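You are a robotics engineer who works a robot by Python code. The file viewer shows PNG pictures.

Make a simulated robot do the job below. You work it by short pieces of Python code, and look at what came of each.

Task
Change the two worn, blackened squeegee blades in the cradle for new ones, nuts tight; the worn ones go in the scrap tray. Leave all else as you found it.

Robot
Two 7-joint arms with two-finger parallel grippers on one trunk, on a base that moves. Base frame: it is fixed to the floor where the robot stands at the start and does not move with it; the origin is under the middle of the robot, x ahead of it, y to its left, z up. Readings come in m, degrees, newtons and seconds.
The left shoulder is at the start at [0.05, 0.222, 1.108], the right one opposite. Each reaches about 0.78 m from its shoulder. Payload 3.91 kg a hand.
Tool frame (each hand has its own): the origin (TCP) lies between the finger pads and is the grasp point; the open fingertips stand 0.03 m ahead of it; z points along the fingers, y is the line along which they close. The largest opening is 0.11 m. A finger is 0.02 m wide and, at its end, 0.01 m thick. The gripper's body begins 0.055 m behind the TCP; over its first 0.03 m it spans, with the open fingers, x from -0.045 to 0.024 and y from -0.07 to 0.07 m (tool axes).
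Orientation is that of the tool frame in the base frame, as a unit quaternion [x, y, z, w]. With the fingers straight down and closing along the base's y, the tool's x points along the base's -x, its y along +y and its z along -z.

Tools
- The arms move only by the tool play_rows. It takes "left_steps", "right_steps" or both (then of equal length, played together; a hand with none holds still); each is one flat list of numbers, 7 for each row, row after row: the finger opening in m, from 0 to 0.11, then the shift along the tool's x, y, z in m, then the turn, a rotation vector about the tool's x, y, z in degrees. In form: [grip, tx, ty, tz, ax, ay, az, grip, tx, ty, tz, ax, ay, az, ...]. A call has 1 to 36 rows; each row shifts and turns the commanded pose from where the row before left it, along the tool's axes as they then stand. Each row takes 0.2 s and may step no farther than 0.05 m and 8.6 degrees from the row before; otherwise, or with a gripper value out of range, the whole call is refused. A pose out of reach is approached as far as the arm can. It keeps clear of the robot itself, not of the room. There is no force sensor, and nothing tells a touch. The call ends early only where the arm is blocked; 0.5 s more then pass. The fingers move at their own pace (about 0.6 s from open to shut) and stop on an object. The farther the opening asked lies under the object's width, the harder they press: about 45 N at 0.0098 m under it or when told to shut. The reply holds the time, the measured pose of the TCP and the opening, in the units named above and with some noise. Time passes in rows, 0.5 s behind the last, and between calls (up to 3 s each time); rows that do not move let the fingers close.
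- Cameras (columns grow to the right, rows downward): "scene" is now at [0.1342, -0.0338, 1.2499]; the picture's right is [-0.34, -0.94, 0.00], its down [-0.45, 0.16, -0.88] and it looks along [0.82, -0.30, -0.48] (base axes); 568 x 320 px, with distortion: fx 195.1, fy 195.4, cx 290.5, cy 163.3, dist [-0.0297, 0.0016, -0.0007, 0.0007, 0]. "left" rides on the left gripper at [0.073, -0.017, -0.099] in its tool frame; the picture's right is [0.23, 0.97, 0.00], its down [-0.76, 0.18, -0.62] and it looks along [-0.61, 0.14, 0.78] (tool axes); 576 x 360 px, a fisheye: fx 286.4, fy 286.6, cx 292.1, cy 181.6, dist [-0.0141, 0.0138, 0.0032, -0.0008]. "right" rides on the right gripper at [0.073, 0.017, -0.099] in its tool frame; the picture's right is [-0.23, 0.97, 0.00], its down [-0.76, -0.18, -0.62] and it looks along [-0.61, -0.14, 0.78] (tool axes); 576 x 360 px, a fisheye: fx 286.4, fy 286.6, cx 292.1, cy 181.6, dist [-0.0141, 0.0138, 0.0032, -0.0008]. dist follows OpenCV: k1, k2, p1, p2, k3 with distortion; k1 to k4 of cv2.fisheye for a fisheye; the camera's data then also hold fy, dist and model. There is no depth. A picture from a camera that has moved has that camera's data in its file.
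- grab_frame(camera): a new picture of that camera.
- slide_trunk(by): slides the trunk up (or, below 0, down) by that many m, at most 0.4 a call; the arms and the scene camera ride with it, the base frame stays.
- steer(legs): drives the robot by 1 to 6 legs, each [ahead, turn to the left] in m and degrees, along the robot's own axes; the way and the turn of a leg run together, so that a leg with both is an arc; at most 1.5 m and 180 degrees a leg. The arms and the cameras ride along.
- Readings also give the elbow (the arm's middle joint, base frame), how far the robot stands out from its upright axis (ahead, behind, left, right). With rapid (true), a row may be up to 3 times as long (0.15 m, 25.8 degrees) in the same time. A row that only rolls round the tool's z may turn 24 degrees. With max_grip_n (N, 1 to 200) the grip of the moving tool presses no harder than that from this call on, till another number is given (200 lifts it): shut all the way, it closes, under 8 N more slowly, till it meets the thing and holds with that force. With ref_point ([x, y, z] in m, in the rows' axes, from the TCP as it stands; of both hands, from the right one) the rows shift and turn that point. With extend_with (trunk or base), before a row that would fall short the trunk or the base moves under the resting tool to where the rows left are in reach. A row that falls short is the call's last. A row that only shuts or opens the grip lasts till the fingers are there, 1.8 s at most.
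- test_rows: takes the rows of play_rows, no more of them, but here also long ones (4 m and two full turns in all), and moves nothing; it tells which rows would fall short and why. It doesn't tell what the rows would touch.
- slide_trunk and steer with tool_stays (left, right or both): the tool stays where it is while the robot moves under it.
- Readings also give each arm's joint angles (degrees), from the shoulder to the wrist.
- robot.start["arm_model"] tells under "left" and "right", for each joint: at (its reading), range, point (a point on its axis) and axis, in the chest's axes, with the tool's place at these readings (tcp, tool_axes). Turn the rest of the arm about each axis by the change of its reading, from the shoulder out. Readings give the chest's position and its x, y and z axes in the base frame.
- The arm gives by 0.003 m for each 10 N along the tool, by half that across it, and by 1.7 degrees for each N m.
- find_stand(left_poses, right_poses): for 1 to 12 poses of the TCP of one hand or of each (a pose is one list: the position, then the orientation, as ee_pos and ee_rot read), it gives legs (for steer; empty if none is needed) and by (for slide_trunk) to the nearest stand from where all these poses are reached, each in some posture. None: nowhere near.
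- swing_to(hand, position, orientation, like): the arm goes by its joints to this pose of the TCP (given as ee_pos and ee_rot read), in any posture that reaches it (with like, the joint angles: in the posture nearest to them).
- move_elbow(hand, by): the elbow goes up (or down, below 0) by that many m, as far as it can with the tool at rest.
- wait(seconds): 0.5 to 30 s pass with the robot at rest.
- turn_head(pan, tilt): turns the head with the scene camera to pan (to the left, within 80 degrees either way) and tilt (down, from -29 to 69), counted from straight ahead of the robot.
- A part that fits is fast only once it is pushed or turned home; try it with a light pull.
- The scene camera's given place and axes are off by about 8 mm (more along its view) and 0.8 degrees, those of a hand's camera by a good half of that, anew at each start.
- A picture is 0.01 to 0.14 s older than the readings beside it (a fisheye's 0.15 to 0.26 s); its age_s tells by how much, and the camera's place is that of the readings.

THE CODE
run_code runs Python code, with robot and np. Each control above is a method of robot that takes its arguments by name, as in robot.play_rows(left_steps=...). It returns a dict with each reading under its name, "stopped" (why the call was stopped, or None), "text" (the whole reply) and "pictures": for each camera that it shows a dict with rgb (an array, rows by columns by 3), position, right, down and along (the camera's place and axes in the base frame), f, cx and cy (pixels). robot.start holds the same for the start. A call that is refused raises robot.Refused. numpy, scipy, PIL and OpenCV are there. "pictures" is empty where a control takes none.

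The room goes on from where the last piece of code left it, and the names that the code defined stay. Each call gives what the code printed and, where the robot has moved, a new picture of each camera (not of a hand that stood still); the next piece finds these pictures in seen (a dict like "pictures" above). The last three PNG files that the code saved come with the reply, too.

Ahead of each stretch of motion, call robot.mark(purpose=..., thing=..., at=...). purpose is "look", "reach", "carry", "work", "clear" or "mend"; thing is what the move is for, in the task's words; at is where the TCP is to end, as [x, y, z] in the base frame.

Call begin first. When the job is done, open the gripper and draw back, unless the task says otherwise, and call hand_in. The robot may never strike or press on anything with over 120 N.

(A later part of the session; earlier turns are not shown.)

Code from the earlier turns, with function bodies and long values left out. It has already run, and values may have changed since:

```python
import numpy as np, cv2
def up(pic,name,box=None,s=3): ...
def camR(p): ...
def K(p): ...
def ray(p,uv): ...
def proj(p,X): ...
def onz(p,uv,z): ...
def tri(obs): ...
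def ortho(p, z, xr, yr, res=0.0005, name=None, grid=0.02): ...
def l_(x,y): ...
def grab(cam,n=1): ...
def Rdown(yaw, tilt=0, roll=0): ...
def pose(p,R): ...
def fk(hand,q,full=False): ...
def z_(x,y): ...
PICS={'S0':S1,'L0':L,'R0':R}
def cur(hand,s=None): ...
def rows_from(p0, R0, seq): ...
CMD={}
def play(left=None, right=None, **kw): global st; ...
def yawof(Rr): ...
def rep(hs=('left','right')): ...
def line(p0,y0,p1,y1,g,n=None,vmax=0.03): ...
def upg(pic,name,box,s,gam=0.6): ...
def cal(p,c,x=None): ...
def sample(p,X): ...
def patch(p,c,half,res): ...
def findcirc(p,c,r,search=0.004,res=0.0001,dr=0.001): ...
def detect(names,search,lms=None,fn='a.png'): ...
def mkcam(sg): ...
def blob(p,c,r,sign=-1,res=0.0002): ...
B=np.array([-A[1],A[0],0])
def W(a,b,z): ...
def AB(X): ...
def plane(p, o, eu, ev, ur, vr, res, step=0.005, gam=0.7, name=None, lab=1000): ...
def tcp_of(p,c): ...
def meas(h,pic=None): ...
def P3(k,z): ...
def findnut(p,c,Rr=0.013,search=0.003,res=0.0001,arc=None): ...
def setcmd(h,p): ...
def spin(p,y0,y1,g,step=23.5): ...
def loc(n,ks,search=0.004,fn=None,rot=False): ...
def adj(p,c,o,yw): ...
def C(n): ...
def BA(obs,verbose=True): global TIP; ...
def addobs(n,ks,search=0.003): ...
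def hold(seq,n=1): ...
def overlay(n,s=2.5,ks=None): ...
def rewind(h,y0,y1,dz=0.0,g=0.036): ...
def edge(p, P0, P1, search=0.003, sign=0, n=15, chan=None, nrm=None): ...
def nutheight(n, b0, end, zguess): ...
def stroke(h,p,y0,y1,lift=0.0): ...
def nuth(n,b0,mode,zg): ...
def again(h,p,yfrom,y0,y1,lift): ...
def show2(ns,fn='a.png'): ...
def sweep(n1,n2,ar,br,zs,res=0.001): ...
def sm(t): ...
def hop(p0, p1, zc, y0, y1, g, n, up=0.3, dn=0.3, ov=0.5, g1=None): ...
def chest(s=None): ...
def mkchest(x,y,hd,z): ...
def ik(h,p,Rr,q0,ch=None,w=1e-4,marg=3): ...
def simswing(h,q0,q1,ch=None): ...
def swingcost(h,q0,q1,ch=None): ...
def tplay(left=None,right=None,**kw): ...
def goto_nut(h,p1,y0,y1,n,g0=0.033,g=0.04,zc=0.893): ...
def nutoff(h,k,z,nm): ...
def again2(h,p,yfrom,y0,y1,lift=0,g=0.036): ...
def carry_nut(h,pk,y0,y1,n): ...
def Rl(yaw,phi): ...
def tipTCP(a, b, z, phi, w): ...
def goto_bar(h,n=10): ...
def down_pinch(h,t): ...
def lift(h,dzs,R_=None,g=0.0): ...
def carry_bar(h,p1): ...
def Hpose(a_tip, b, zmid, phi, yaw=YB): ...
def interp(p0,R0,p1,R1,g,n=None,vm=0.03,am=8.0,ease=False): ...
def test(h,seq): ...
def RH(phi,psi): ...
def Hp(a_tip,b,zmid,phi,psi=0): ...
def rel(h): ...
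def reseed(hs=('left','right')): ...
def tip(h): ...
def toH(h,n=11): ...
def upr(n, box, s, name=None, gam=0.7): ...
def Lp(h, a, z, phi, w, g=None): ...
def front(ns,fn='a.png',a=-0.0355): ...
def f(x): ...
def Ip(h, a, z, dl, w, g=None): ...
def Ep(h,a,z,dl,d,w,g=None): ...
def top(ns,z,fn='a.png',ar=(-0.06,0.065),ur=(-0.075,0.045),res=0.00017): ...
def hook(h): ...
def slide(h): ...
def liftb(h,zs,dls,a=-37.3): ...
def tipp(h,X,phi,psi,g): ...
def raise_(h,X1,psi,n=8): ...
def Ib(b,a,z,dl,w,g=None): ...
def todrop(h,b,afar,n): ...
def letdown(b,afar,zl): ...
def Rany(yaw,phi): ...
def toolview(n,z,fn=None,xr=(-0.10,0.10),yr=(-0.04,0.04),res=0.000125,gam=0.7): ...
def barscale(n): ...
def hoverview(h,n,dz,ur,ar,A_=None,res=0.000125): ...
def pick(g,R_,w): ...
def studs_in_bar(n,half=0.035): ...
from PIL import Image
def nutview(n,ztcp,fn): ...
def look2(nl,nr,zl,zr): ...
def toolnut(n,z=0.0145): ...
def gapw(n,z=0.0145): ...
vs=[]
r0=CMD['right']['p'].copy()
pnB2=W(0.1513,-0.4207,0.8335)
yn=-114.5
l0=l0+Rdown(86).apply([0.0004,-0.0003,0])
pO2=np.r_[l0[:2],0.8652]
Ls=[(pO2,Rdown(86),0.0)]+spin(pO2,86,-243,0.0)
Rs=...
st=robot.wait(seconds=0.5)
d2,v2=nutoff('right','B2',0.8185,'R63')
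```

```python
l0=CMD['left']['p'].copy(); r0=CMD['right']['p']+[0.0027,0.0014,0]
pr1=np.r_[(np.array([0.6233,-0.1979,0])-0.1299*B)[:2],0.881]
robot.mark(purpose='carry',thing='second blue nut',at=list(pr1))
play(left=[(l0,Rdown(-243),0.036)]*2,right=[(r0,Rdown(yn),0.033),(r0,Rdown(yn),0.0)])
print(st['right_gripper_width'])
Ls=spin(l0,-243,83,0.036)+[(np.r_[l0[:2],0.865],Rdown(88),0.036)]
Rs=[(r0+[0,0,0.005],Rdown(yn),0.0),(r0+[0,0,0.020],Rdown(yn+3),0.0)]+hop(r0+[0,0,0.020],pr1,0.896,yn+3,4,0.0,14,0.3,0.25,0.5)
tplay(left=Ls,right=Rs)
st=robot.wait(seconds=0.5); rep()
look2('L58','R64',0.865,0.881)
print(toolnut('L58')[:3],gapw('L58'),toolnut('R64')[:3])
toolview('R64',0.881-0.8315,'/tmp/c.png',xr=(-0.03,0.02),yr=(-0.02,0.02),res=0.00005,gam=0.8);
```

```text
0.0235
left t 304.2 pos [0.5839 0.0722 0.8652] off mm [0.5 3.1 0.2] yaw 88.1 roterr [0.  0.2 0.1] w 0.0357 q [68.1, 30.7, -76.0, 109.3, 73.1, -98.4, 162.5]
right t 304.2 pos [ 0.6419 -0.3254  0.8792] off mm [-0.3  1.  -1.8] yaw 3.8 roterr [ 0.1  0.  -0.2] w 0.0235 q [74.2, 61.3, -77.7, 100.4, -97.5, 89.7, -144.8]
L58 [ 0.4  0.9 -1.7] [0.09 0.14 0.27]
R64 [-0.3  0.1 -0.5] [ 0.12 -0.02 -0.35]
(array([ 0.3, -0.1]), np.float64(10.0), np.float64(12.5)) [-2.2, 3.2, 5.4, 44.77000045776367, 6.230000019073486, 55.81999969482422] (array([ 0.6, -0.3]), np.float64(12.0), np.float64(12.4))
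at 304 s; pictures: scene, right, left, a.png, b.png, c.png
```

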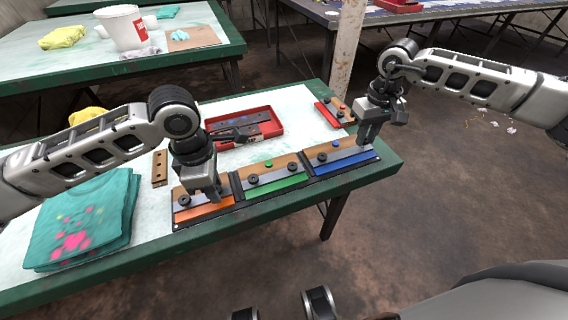

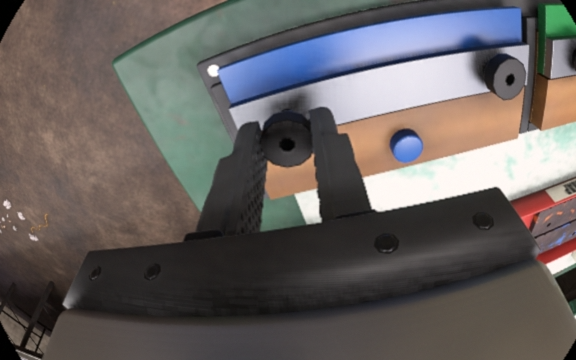

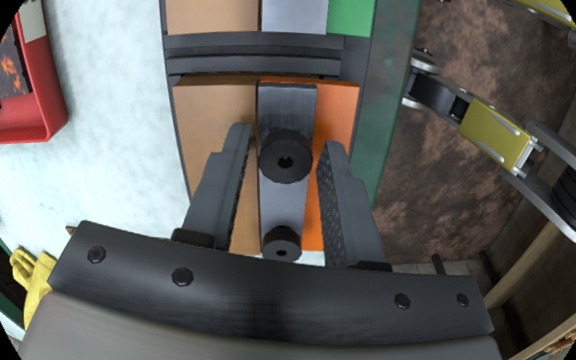

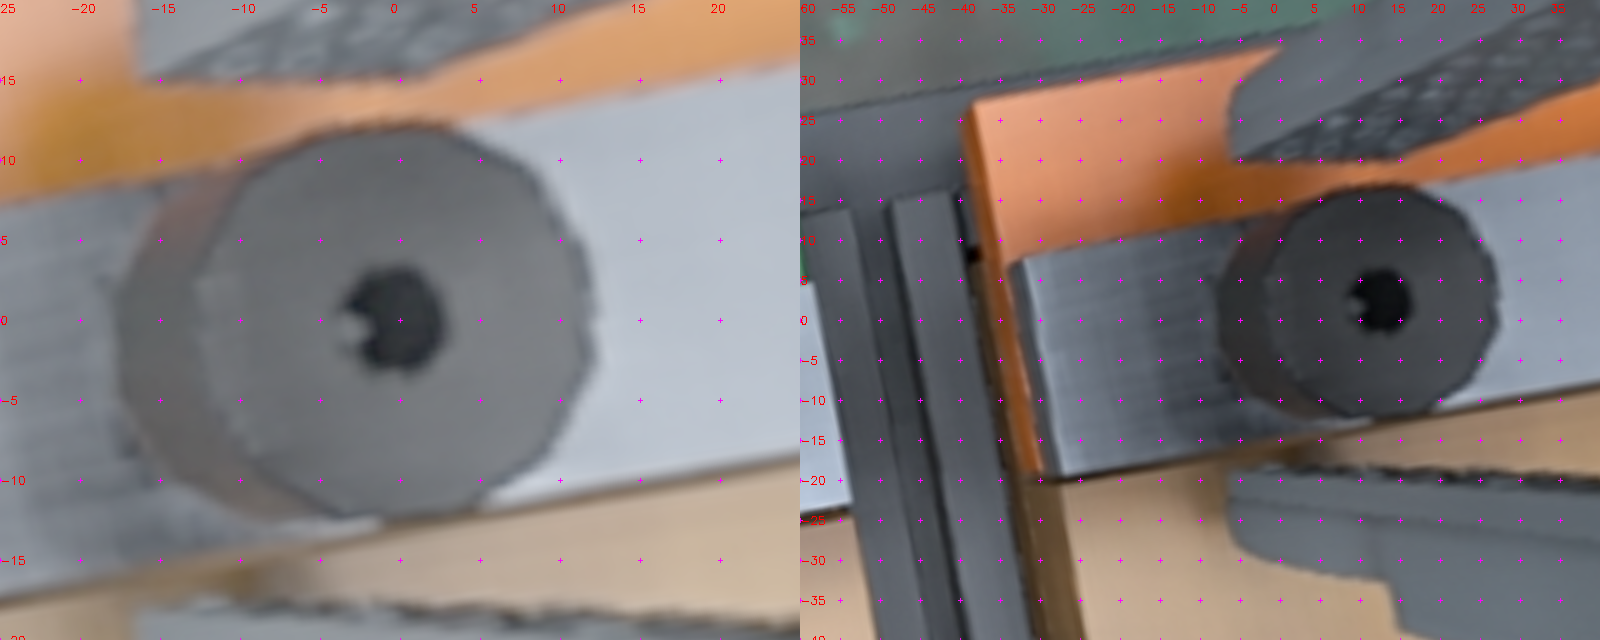

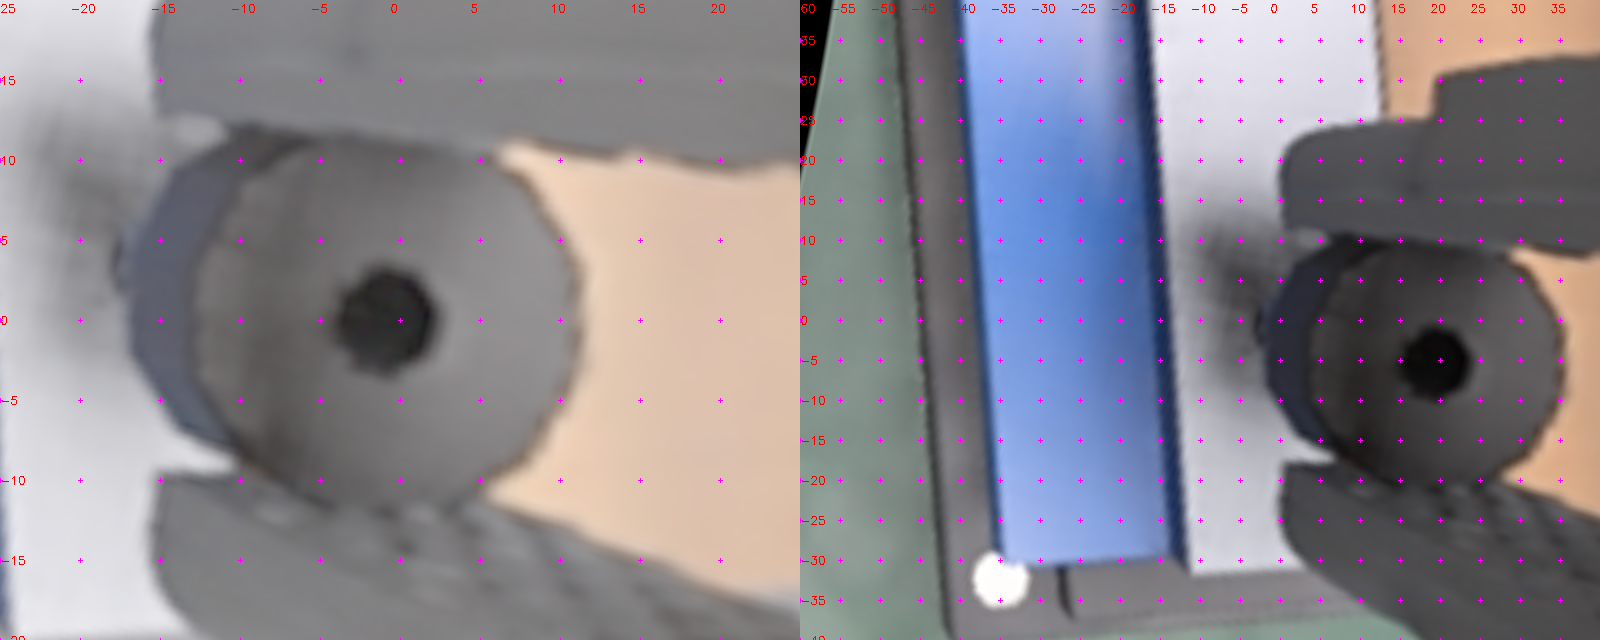

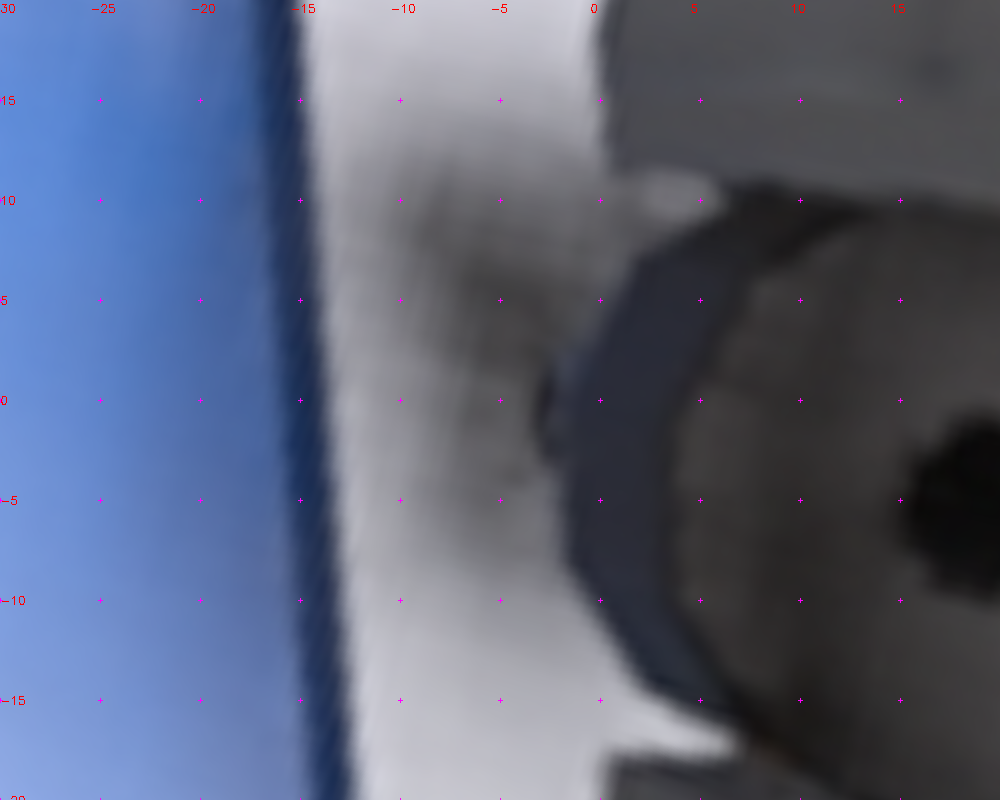

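```python
l0=CMD['left']['p'].copy(); r0=CMD['right']['p'].copy()
pr=r0+Rdown(4).apply([-0.0002,-0.0007,0])
robot.mark(purpose='work',thing='second orange nut and second blue nut, screwing on',at=[pr[0],pr[1],0.866])
play(left=[(l0,Rdown(88),0.0)])
pO2=np.r_[l0[:2],0.8645]
Ls=[(pO2,Rdown(88),0.0)]+spin(pO2,88,-241,0.0)
Rs=[(np.r_[pr[:2],z],Rdown(4),0.0) for z in (0.8795,0.8775,0.8755,0.874,0.873)]
tplay(left=Ls,right=Rs)
st=robot.wait(seconds=0.5); rep()
look2('L59','R65',0.8645,0.873)
print(toolnut('L59')[:3],gapw('L59'),toolnut('R65')[:3])
```

```text
left t 308.8 pos [0.5834 0.0722 0.8648] off mm [-0.   3.1  0.3] yaw 119.2 roterr [-0.2  0.3  0.2] w 0.0242 q [84.2, 32.0, -94.8, 109.4, 82.9, -84.0, -163.7]
right t 308.8 pos [ 0.6412 -0.3259  0.8727] off mm [-1.2  1.2 -0.3] yaw 3.8 roterr [ 0.1  0.  -0.2] w 0.0235 q [73.3, 61.2, -78.1, 99.9, -98.1, 88.6, -145.1]
L59 [-0.4  1.2 -0.8] [-0.19  0.2   0.11]
R65 [-0.5 -0.2 -0.5] [ 0.18 -0.02 -0.29]
(array([0.1, 0.2]), np.float64(13.0), np.float64(12.8)) [-1.85, 3.0, 4.85, 119.7699966430664, 6.460000038146973, 60.720001220703125] (array([ 0.6, -0.4]), np.float64(11.0), np.float64(12.5))
at 309 s; pictures: scene, right, left, a.png, b.png
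```

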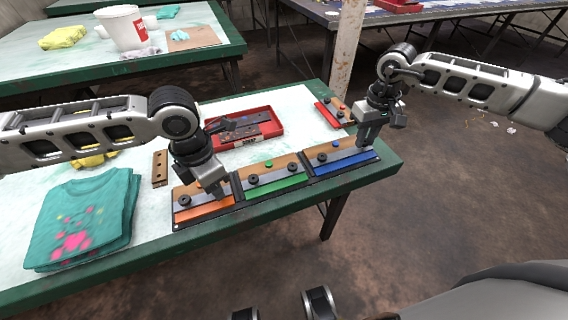

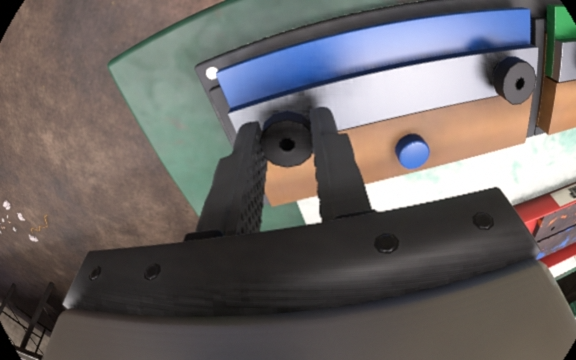

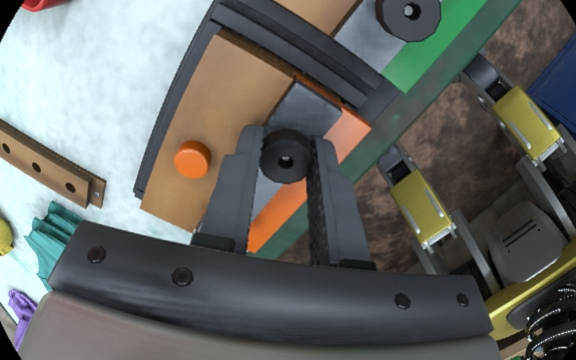

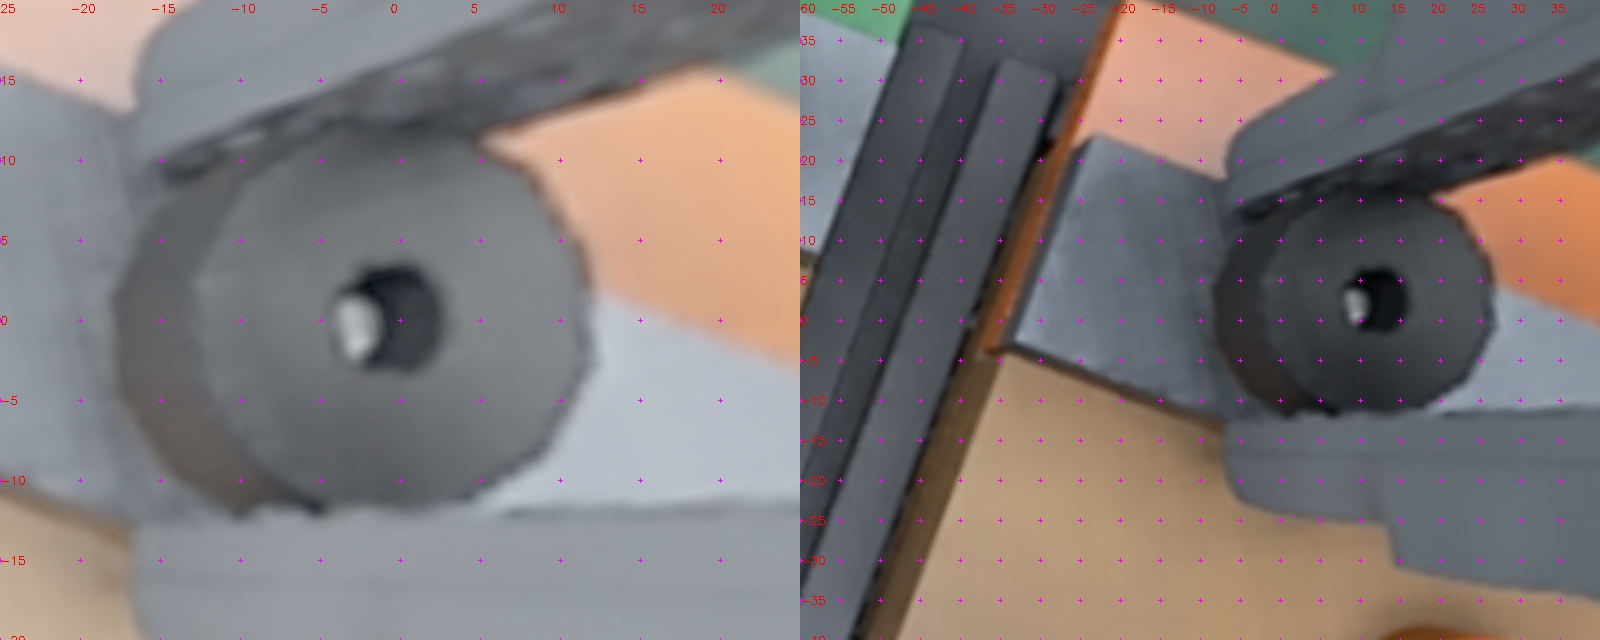

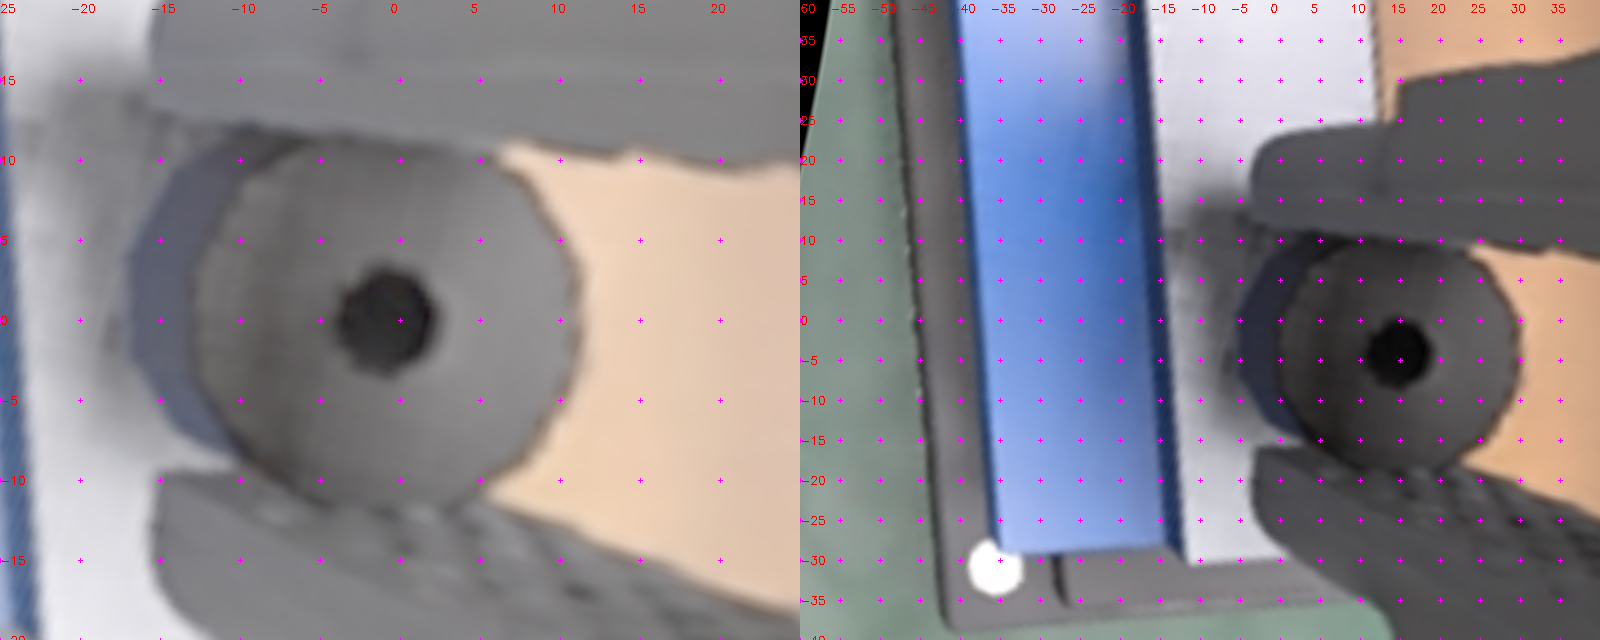

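```python
l0=CMD['left']['p'].copy(); r0=CMD['right']['p'].copy()
pB2=np.r_[r0[:2],0.865]
Ls=[(l0,Rdown(-241),0.036)]*2+spin(l0,-241,28,0.036)+[(np.r_[l0[:2],0.864],Rdown(30),0.036)]
Rs=[(np.r_[r0[:2],z],Rdown(4),0.0) for z in (0.870,0.867,0.865)]+spin(pB2,4,-315,0.0)
tplay(left=Ls,right=Rs)
st=robot.wait(seconds=0.5); rep()
look2('L60','R66',0.864,0.866)
print(toolnut('L60')[:3],gapw('L60'),toolnut('R66')[:3])
```

```text
left t 313.2 pos [0.5834 0.0707 0.8649] off mm [-0.   1.6  0.9] yaw 30.0 roterr [ 0.3 -0.1  0. ] w 0.0359 q [72.7, 31.3, -81.1, 109.4, 75.8, -94.7, 105.7]
right t 313.2 pos [ 0.6426 -0.3259  0.867 ] off mm [0.2 1.2 2. ] yaw 44.9 roterr [ 0.1 -0.2 -0.1] w 0.0234 q [60.9, 58.9, -62.2, 99.7, -103.9, 94.5, 172.4]
L60 [ 0.8 -0.9  0. ] [ 0.22 -0.15 -0.03]
R66 [-0.1 -0.9  2. ] [ 0.18 -0.11 -0.2 ]
(array([-0.8, -0.6]), np.int64(9), 12.5) [-1.45, 3.45, 4.9, 105.19999694824219, 1.690000057220459, 61.38999938964844] (array([0.7, 0.1]), np.float64(9.0), np.float64(12.3))
at 313 s; pictures: scene, right, left, a.png, b.png
```

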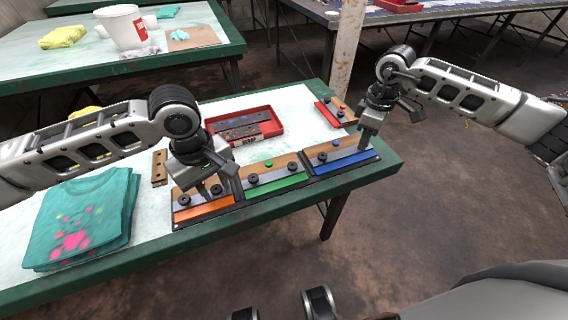

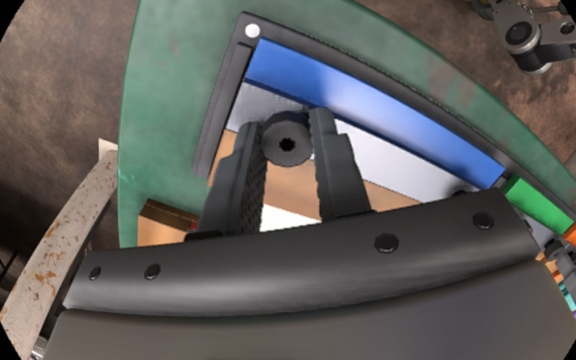

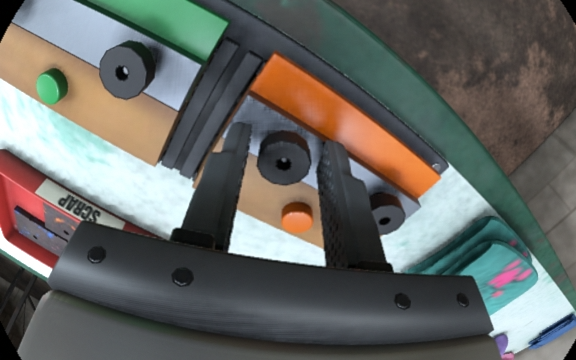

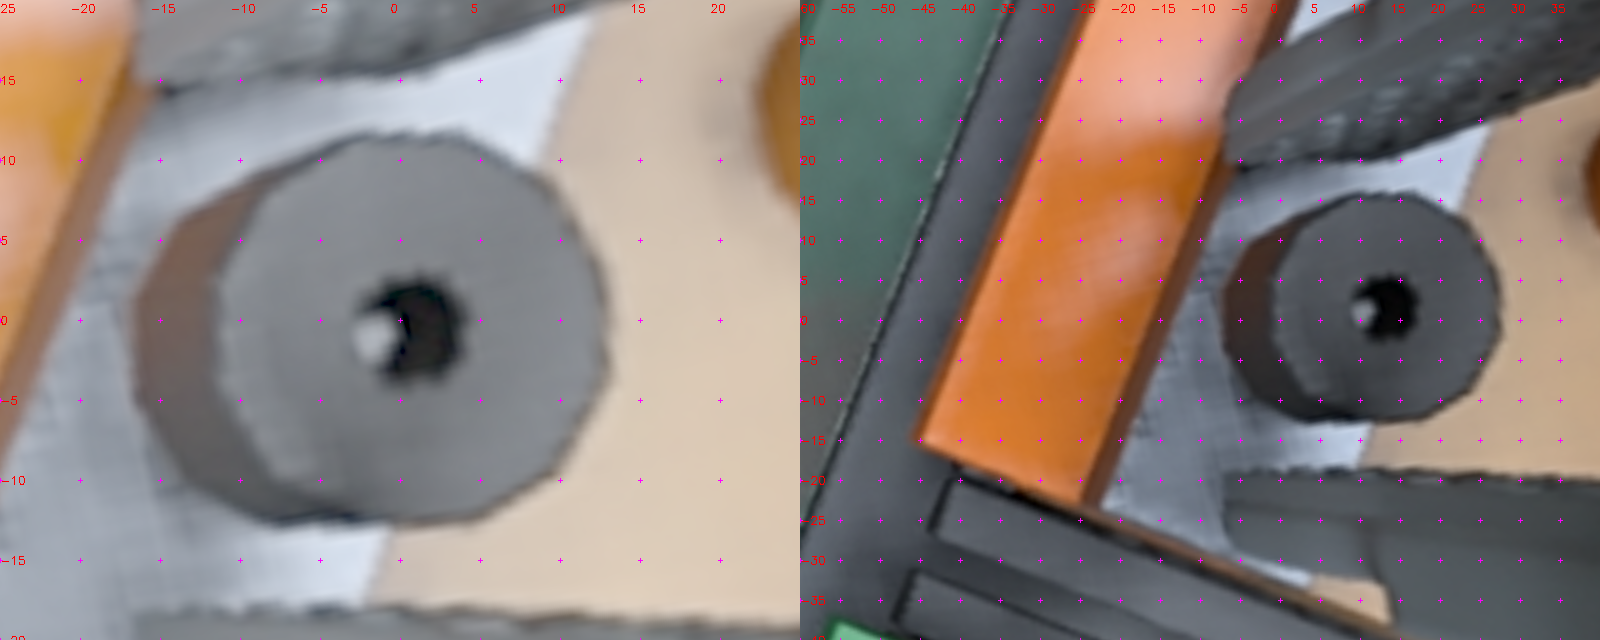

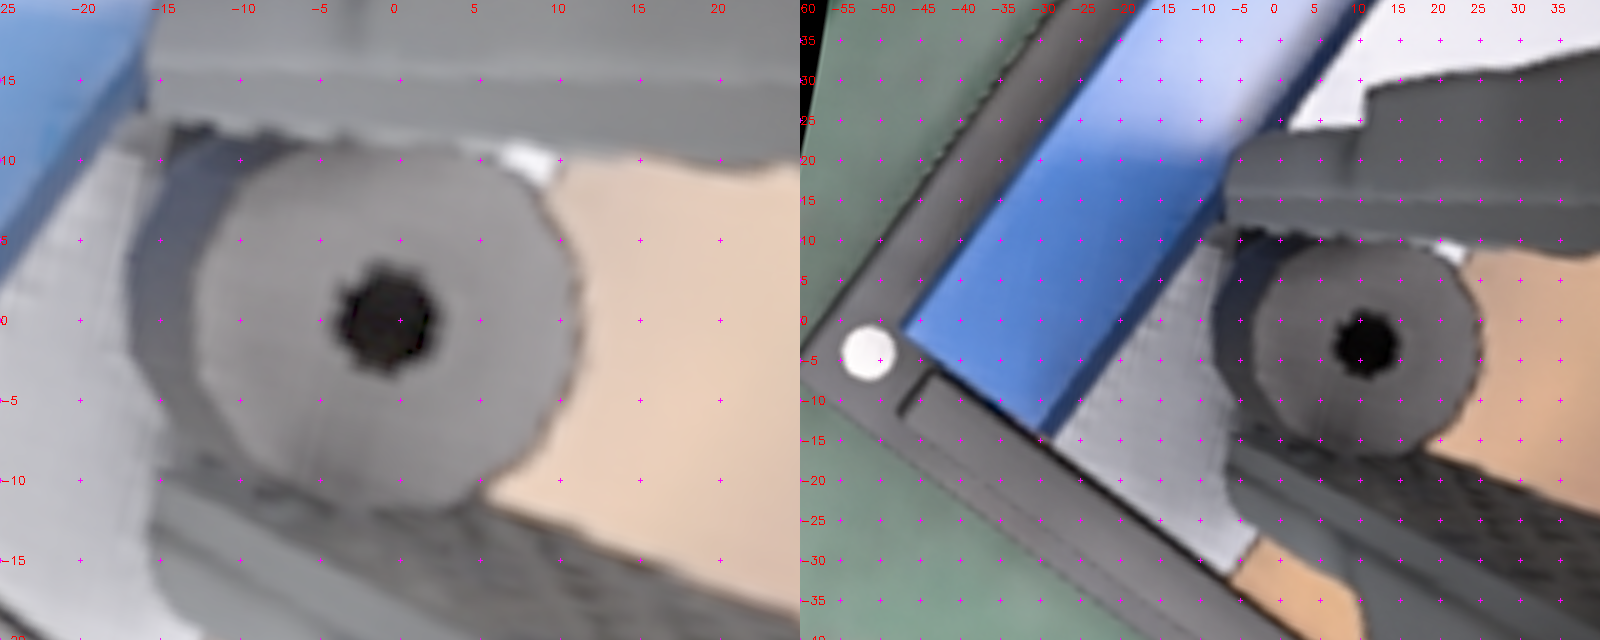

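```python
l0=CMD['left']['p']+Rdown(30).apply([-0.0005,-0.0005,0]); r0=CMD['right']['p'].copy()
play(left=[(l0,Rdown(30),0.0)],right=[(r0+[0,0,0.001],Rdown(-315),0.036)])
r0=CMD['right']['p'].copy()
Ls=spin(l0,30,-195,0.0,step=16.1)
Rs=spin(r0,-315,14,0.036)+[(r0,Rdown(18),0.036)]
tplay(left=Ls,right=Rs)
st=robot.wait(seconds=0.5); rep()
look2('L61','R67',0.864,0.866)
print(toolnut('L61')[:3],gapw('L61'),toolnut('R67')[:3])
```

```text
left t 318.0 pos [0.5838 0.0689 0.8634] off mm [-0.3 -0.1 -0.6] yaw 165.8 roterr [-0.4 -0.1  0.7] w 0.0246 q [82.5, 31.9, -92.8, 109.3, 81.7, -85.3, -117.1]
right t 318.0 pos [ 0.6421 -0.3266  0.8657] off mm [-0.3  0.5 -0.3] yaw 17.9 roterr [-0.1  0.2 -0.1] w 0.0355 q [70.2, 60.8, -75.0, 99.8, -99.8, 89.5, -159.3]
L61 [ 0.8 -1.5 -0.2] [-0.38 -0.03  0.89]
R67 [-0.3 -1.  -0. ] [-0.18  0.15 -0.2 ]
(array([-3.2, -0. ]), np.float64(14.0), np.float64(12.5)) [-1.55, 3.45, 5.0, 104.19999694824219, 1.2599999904632568, 38.810001373291016] (array([-1.6,  0.2]), np.int64(18), 12.5)
at 318 s; pictures: scene, right, left, a.png, b.png
```

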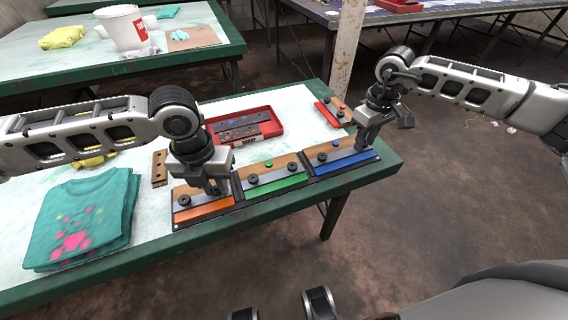

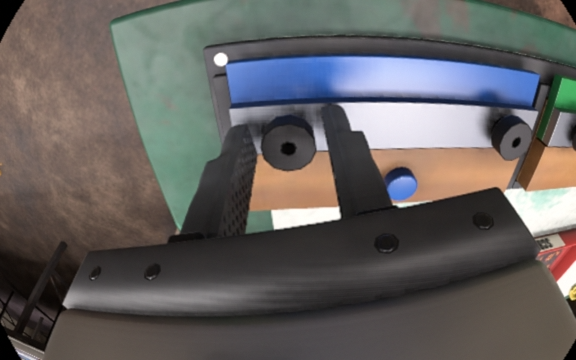

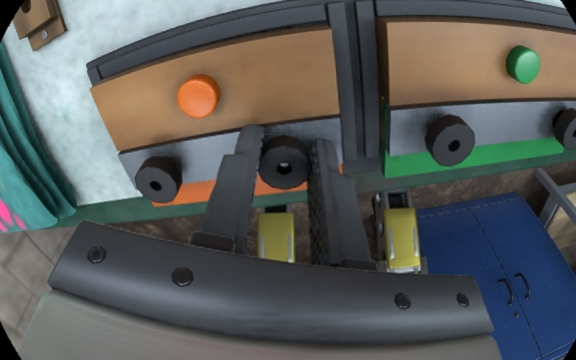

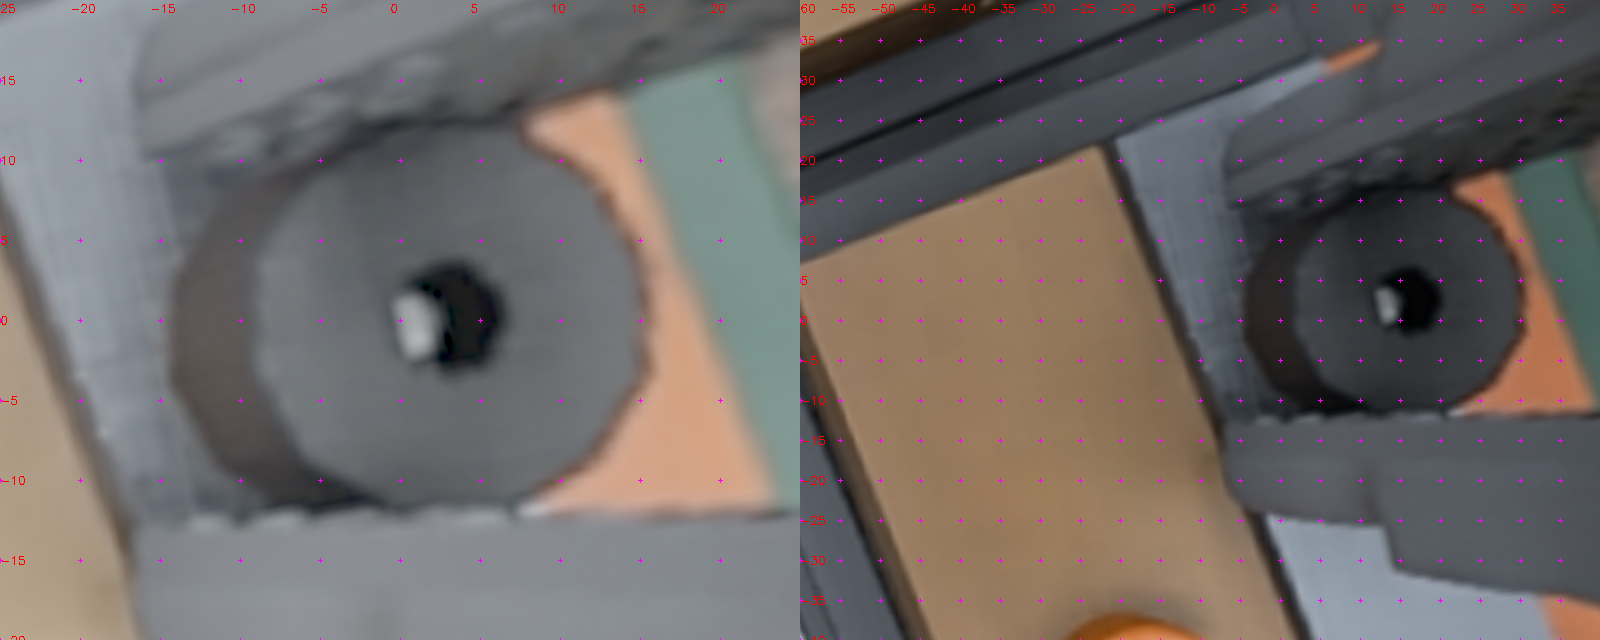

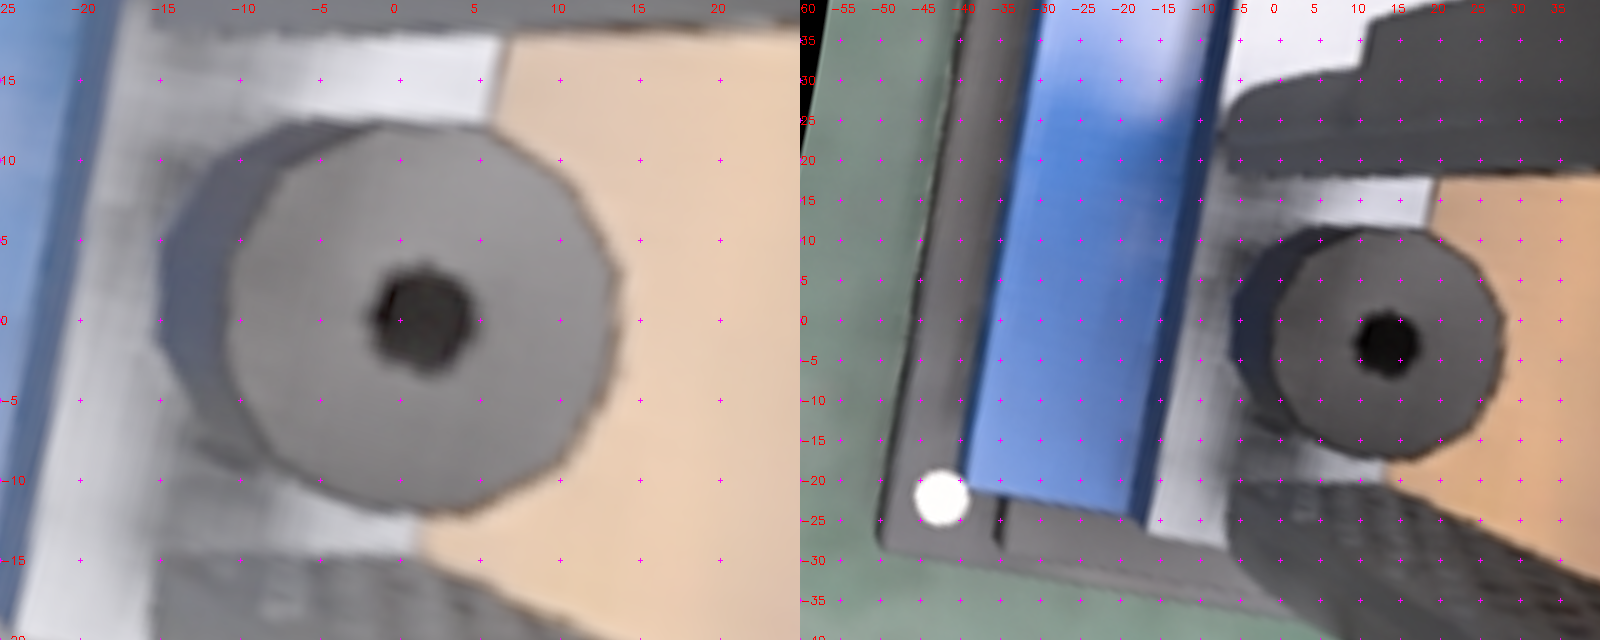

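```python
l0=CMD['left']['p'].copy(); r0=CMD['right']['p']+Rdown(18).apply([-0.0007,0.0002,0])
play(right=[(r0,Rdown(16),0.036),(r0,Rdown(16),0.0)])
pB2=np.r_[r0[:2],0.8646]
Ls=[(l0,Rdown(-195-45*k/6),0.0) for k in range(1,7)]
Rs=[(pB2,Rdown(16),0.0)]+spin(pB2,16,-313,0.0)
tplay(left=Ls,right=Rs)
st=robot.wait(seconds=0.5); rep()
look2('L62','R68',0.864,0.865)
print(toolnut('L62')[:3],gapw('L62'),toolnut('R68')[:3],gapw('R68'))
ims=[toolview(n,0.0145,None,xr=(-0.019,0.019),yr=(-0.016,0.016),res=0.00007,gam=0.5) for n in ('L13','L61','L62')]
Image.fromarray(np.hstack(ims)).save('/tmp/c.png')
```

```text
left t 322.5 pos [0.5829 0.0684 0.8649] off mm [-1.2 -0.6  0.9] yaw 120.3 roterr [-0.2  0.4  0.3] w 0.0246 q [84.2, 31.7, -94.7, 109.2, 83.1, -84.2, -162.2]
right t 322.5 pos [ 0.6411 -0.3268  0.8644] off mm [-1.9 -0.1 -0.2] yaw 46.8 roterr [-0.2  0.1 -0.2] w 0.0248 q [60.4, 58.8, -61.9, 99.7, -104.4, 94.6, 170.5]
L62 [-0.1 -2.1 -0.7] [-0.02  0.28  0.43]
R68 [-0.3  0.1 -0.1] [-0.03  0.03 -0.18]
(array([-1.7,  0.3]), np.float64(22.0), np.float64(12.8)) [-1.7, 2.85, 4.55, 199.02999877929688, 9.489999771118164, 67.31999969482422] (array([-1.2, -0.3]), np.float64(11.0), np.float64(12.4)) [-3.3, 3.35, 6.65, 57.459999084472656, 1.090000033378601, 80.91999816894531]
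at 323 s; pictures: scene, right, left, a.png, b.png, c.png
```

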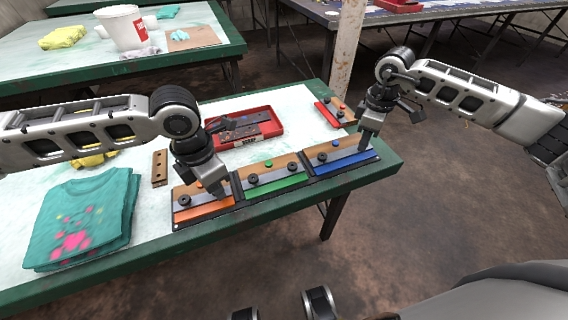

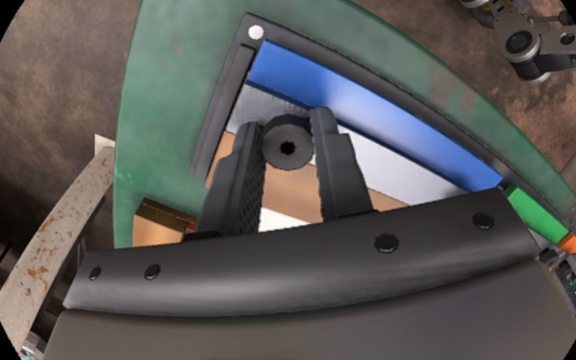

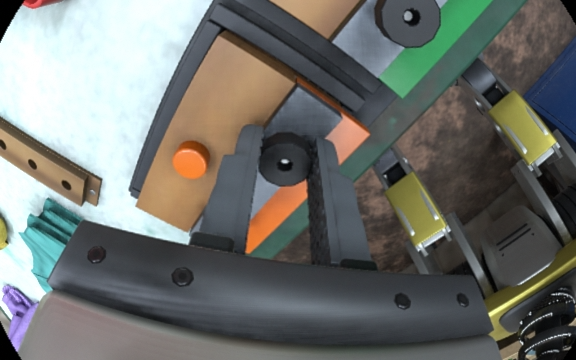

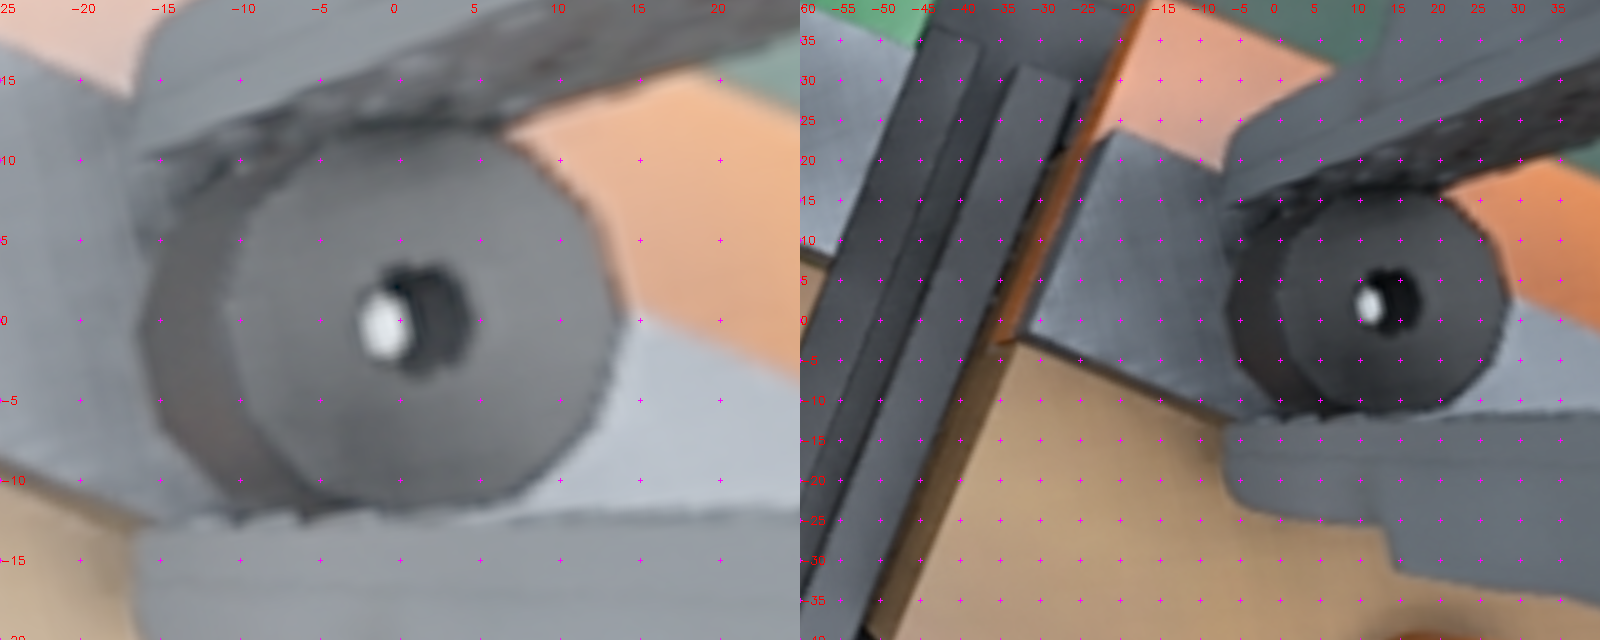

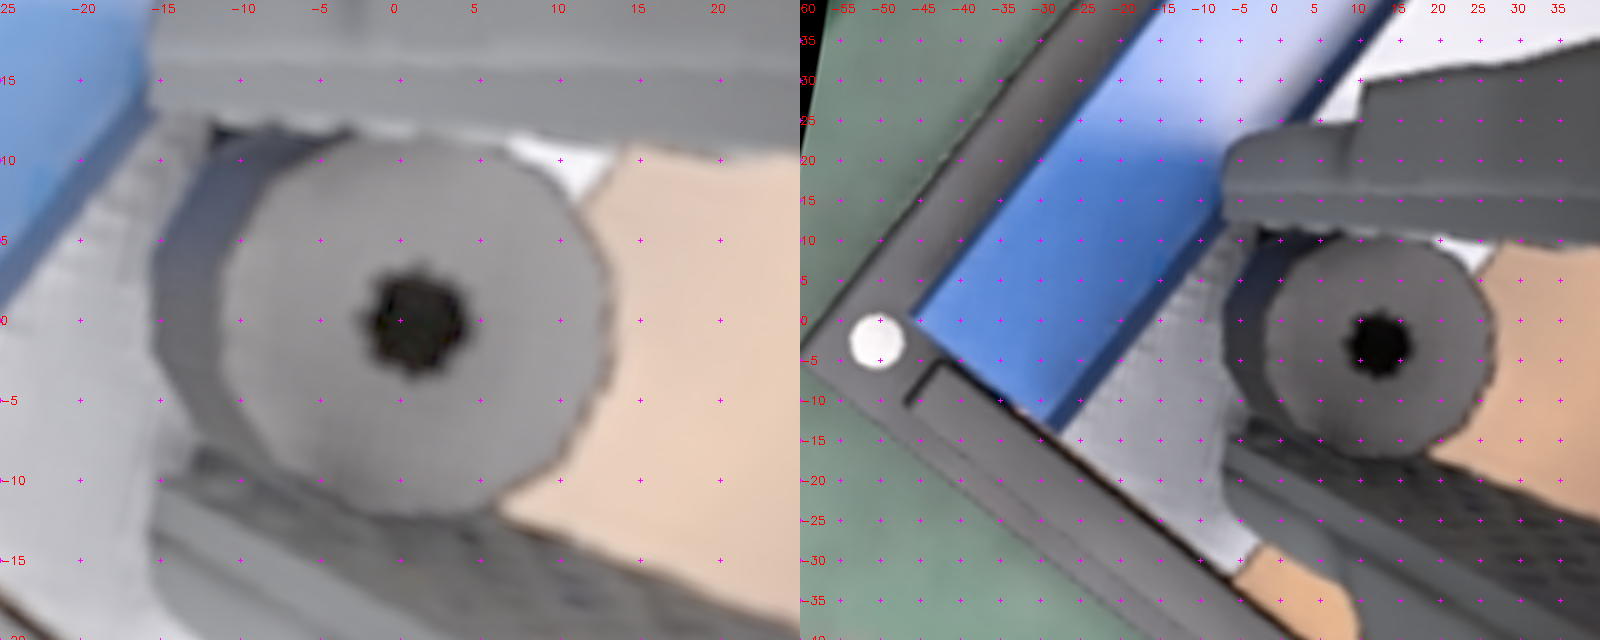

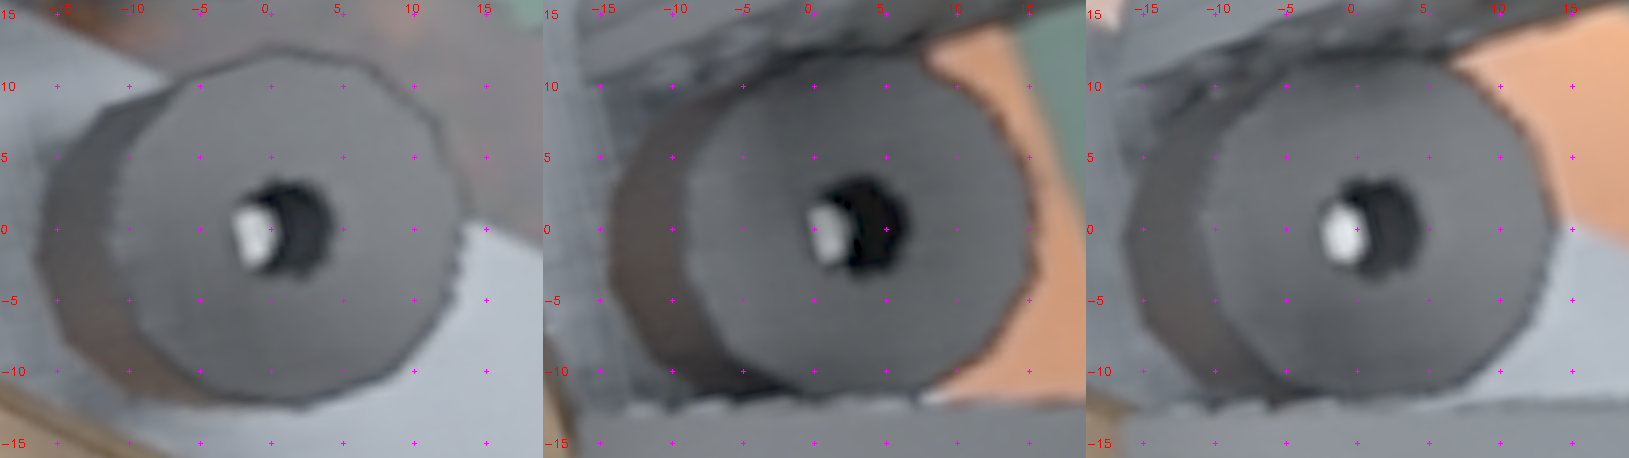

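```python
l0=CMD['left']['p'].copy(); r0=CMD['right']['p'].copy()
pc=np.array([0.47,0.16,0.985])
robot.mark(purpose='clear',thing='orange squeegee (right: winds back on second blue nut)',at=list(pc))
play(left=[(l0,Rdown(-240),0.036)],right=[(r0,Rdown(-313),0.036)])
l1=l0+[0,0,0.026]
Ls=[(l0+[0,0,0.008],Rdown(-238),0.036),(l1,Rdown(-233),0.04)]
for k in range(1,14):
    s=sm(k/13); q=l1+(pc-l1)*s; q[2]=l1[2]+(pc[2]-l1[2])*np.sin(np.pi/2*k/13)
    Ls.append((q,Rdown(-233+100*k/13),0.04+0.04*s))
pB2=np.r_[r0[:2],0.864]
Rs=spin(r0,-313,13,0.036)+[(pB2,Rdown(17),0.036)]
tplay(left=Ls,right=Rs)
st=robot.wait(seconds=0.5); rep()
look2(None,'R69',0,0.864)
print(toolnut('R69')[:3],gapw('R69'))
PICS['L63']=grab('left',6)
Image.fromarray(PICS['L63']['rgb']).resize((1152,720),Image.LANCZOS).save('/tmp/c.png')
```

```text
left t 327.2 pos [0.4691 0.1601 0.9854] off mm [-0.9  0.1  0.4] yaw -132.7 roterr [0.  0.3 0.3] w 0.08 q [100.9, 56.6, -85.0, 139.3, 104.9, -94.7, -49.8]
right t 327.2 pos [ 0.6424 -0.3268  0.8631] off mm [-0.6 -0.1 -0.9] yaw 16.7 roterr [ 0.   0.  -0.3] w 0.0357 q [71.7, 60.8, -77.1, 99.5, -99.2, 88.3, -158.1]
R69 [-0.6 -1.1 -1.2] [ 0.13 -0.14 -0.46]
(array([-1. , -0.4]), np.float64(17.0), np.float64(12.7)) [-1.6, 3.35, 4.95, 80.38999938964844, 4.730000019073486, 69.0199966430664]
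at 327 s; pictures: scene, right, left, b.png, c.png
```

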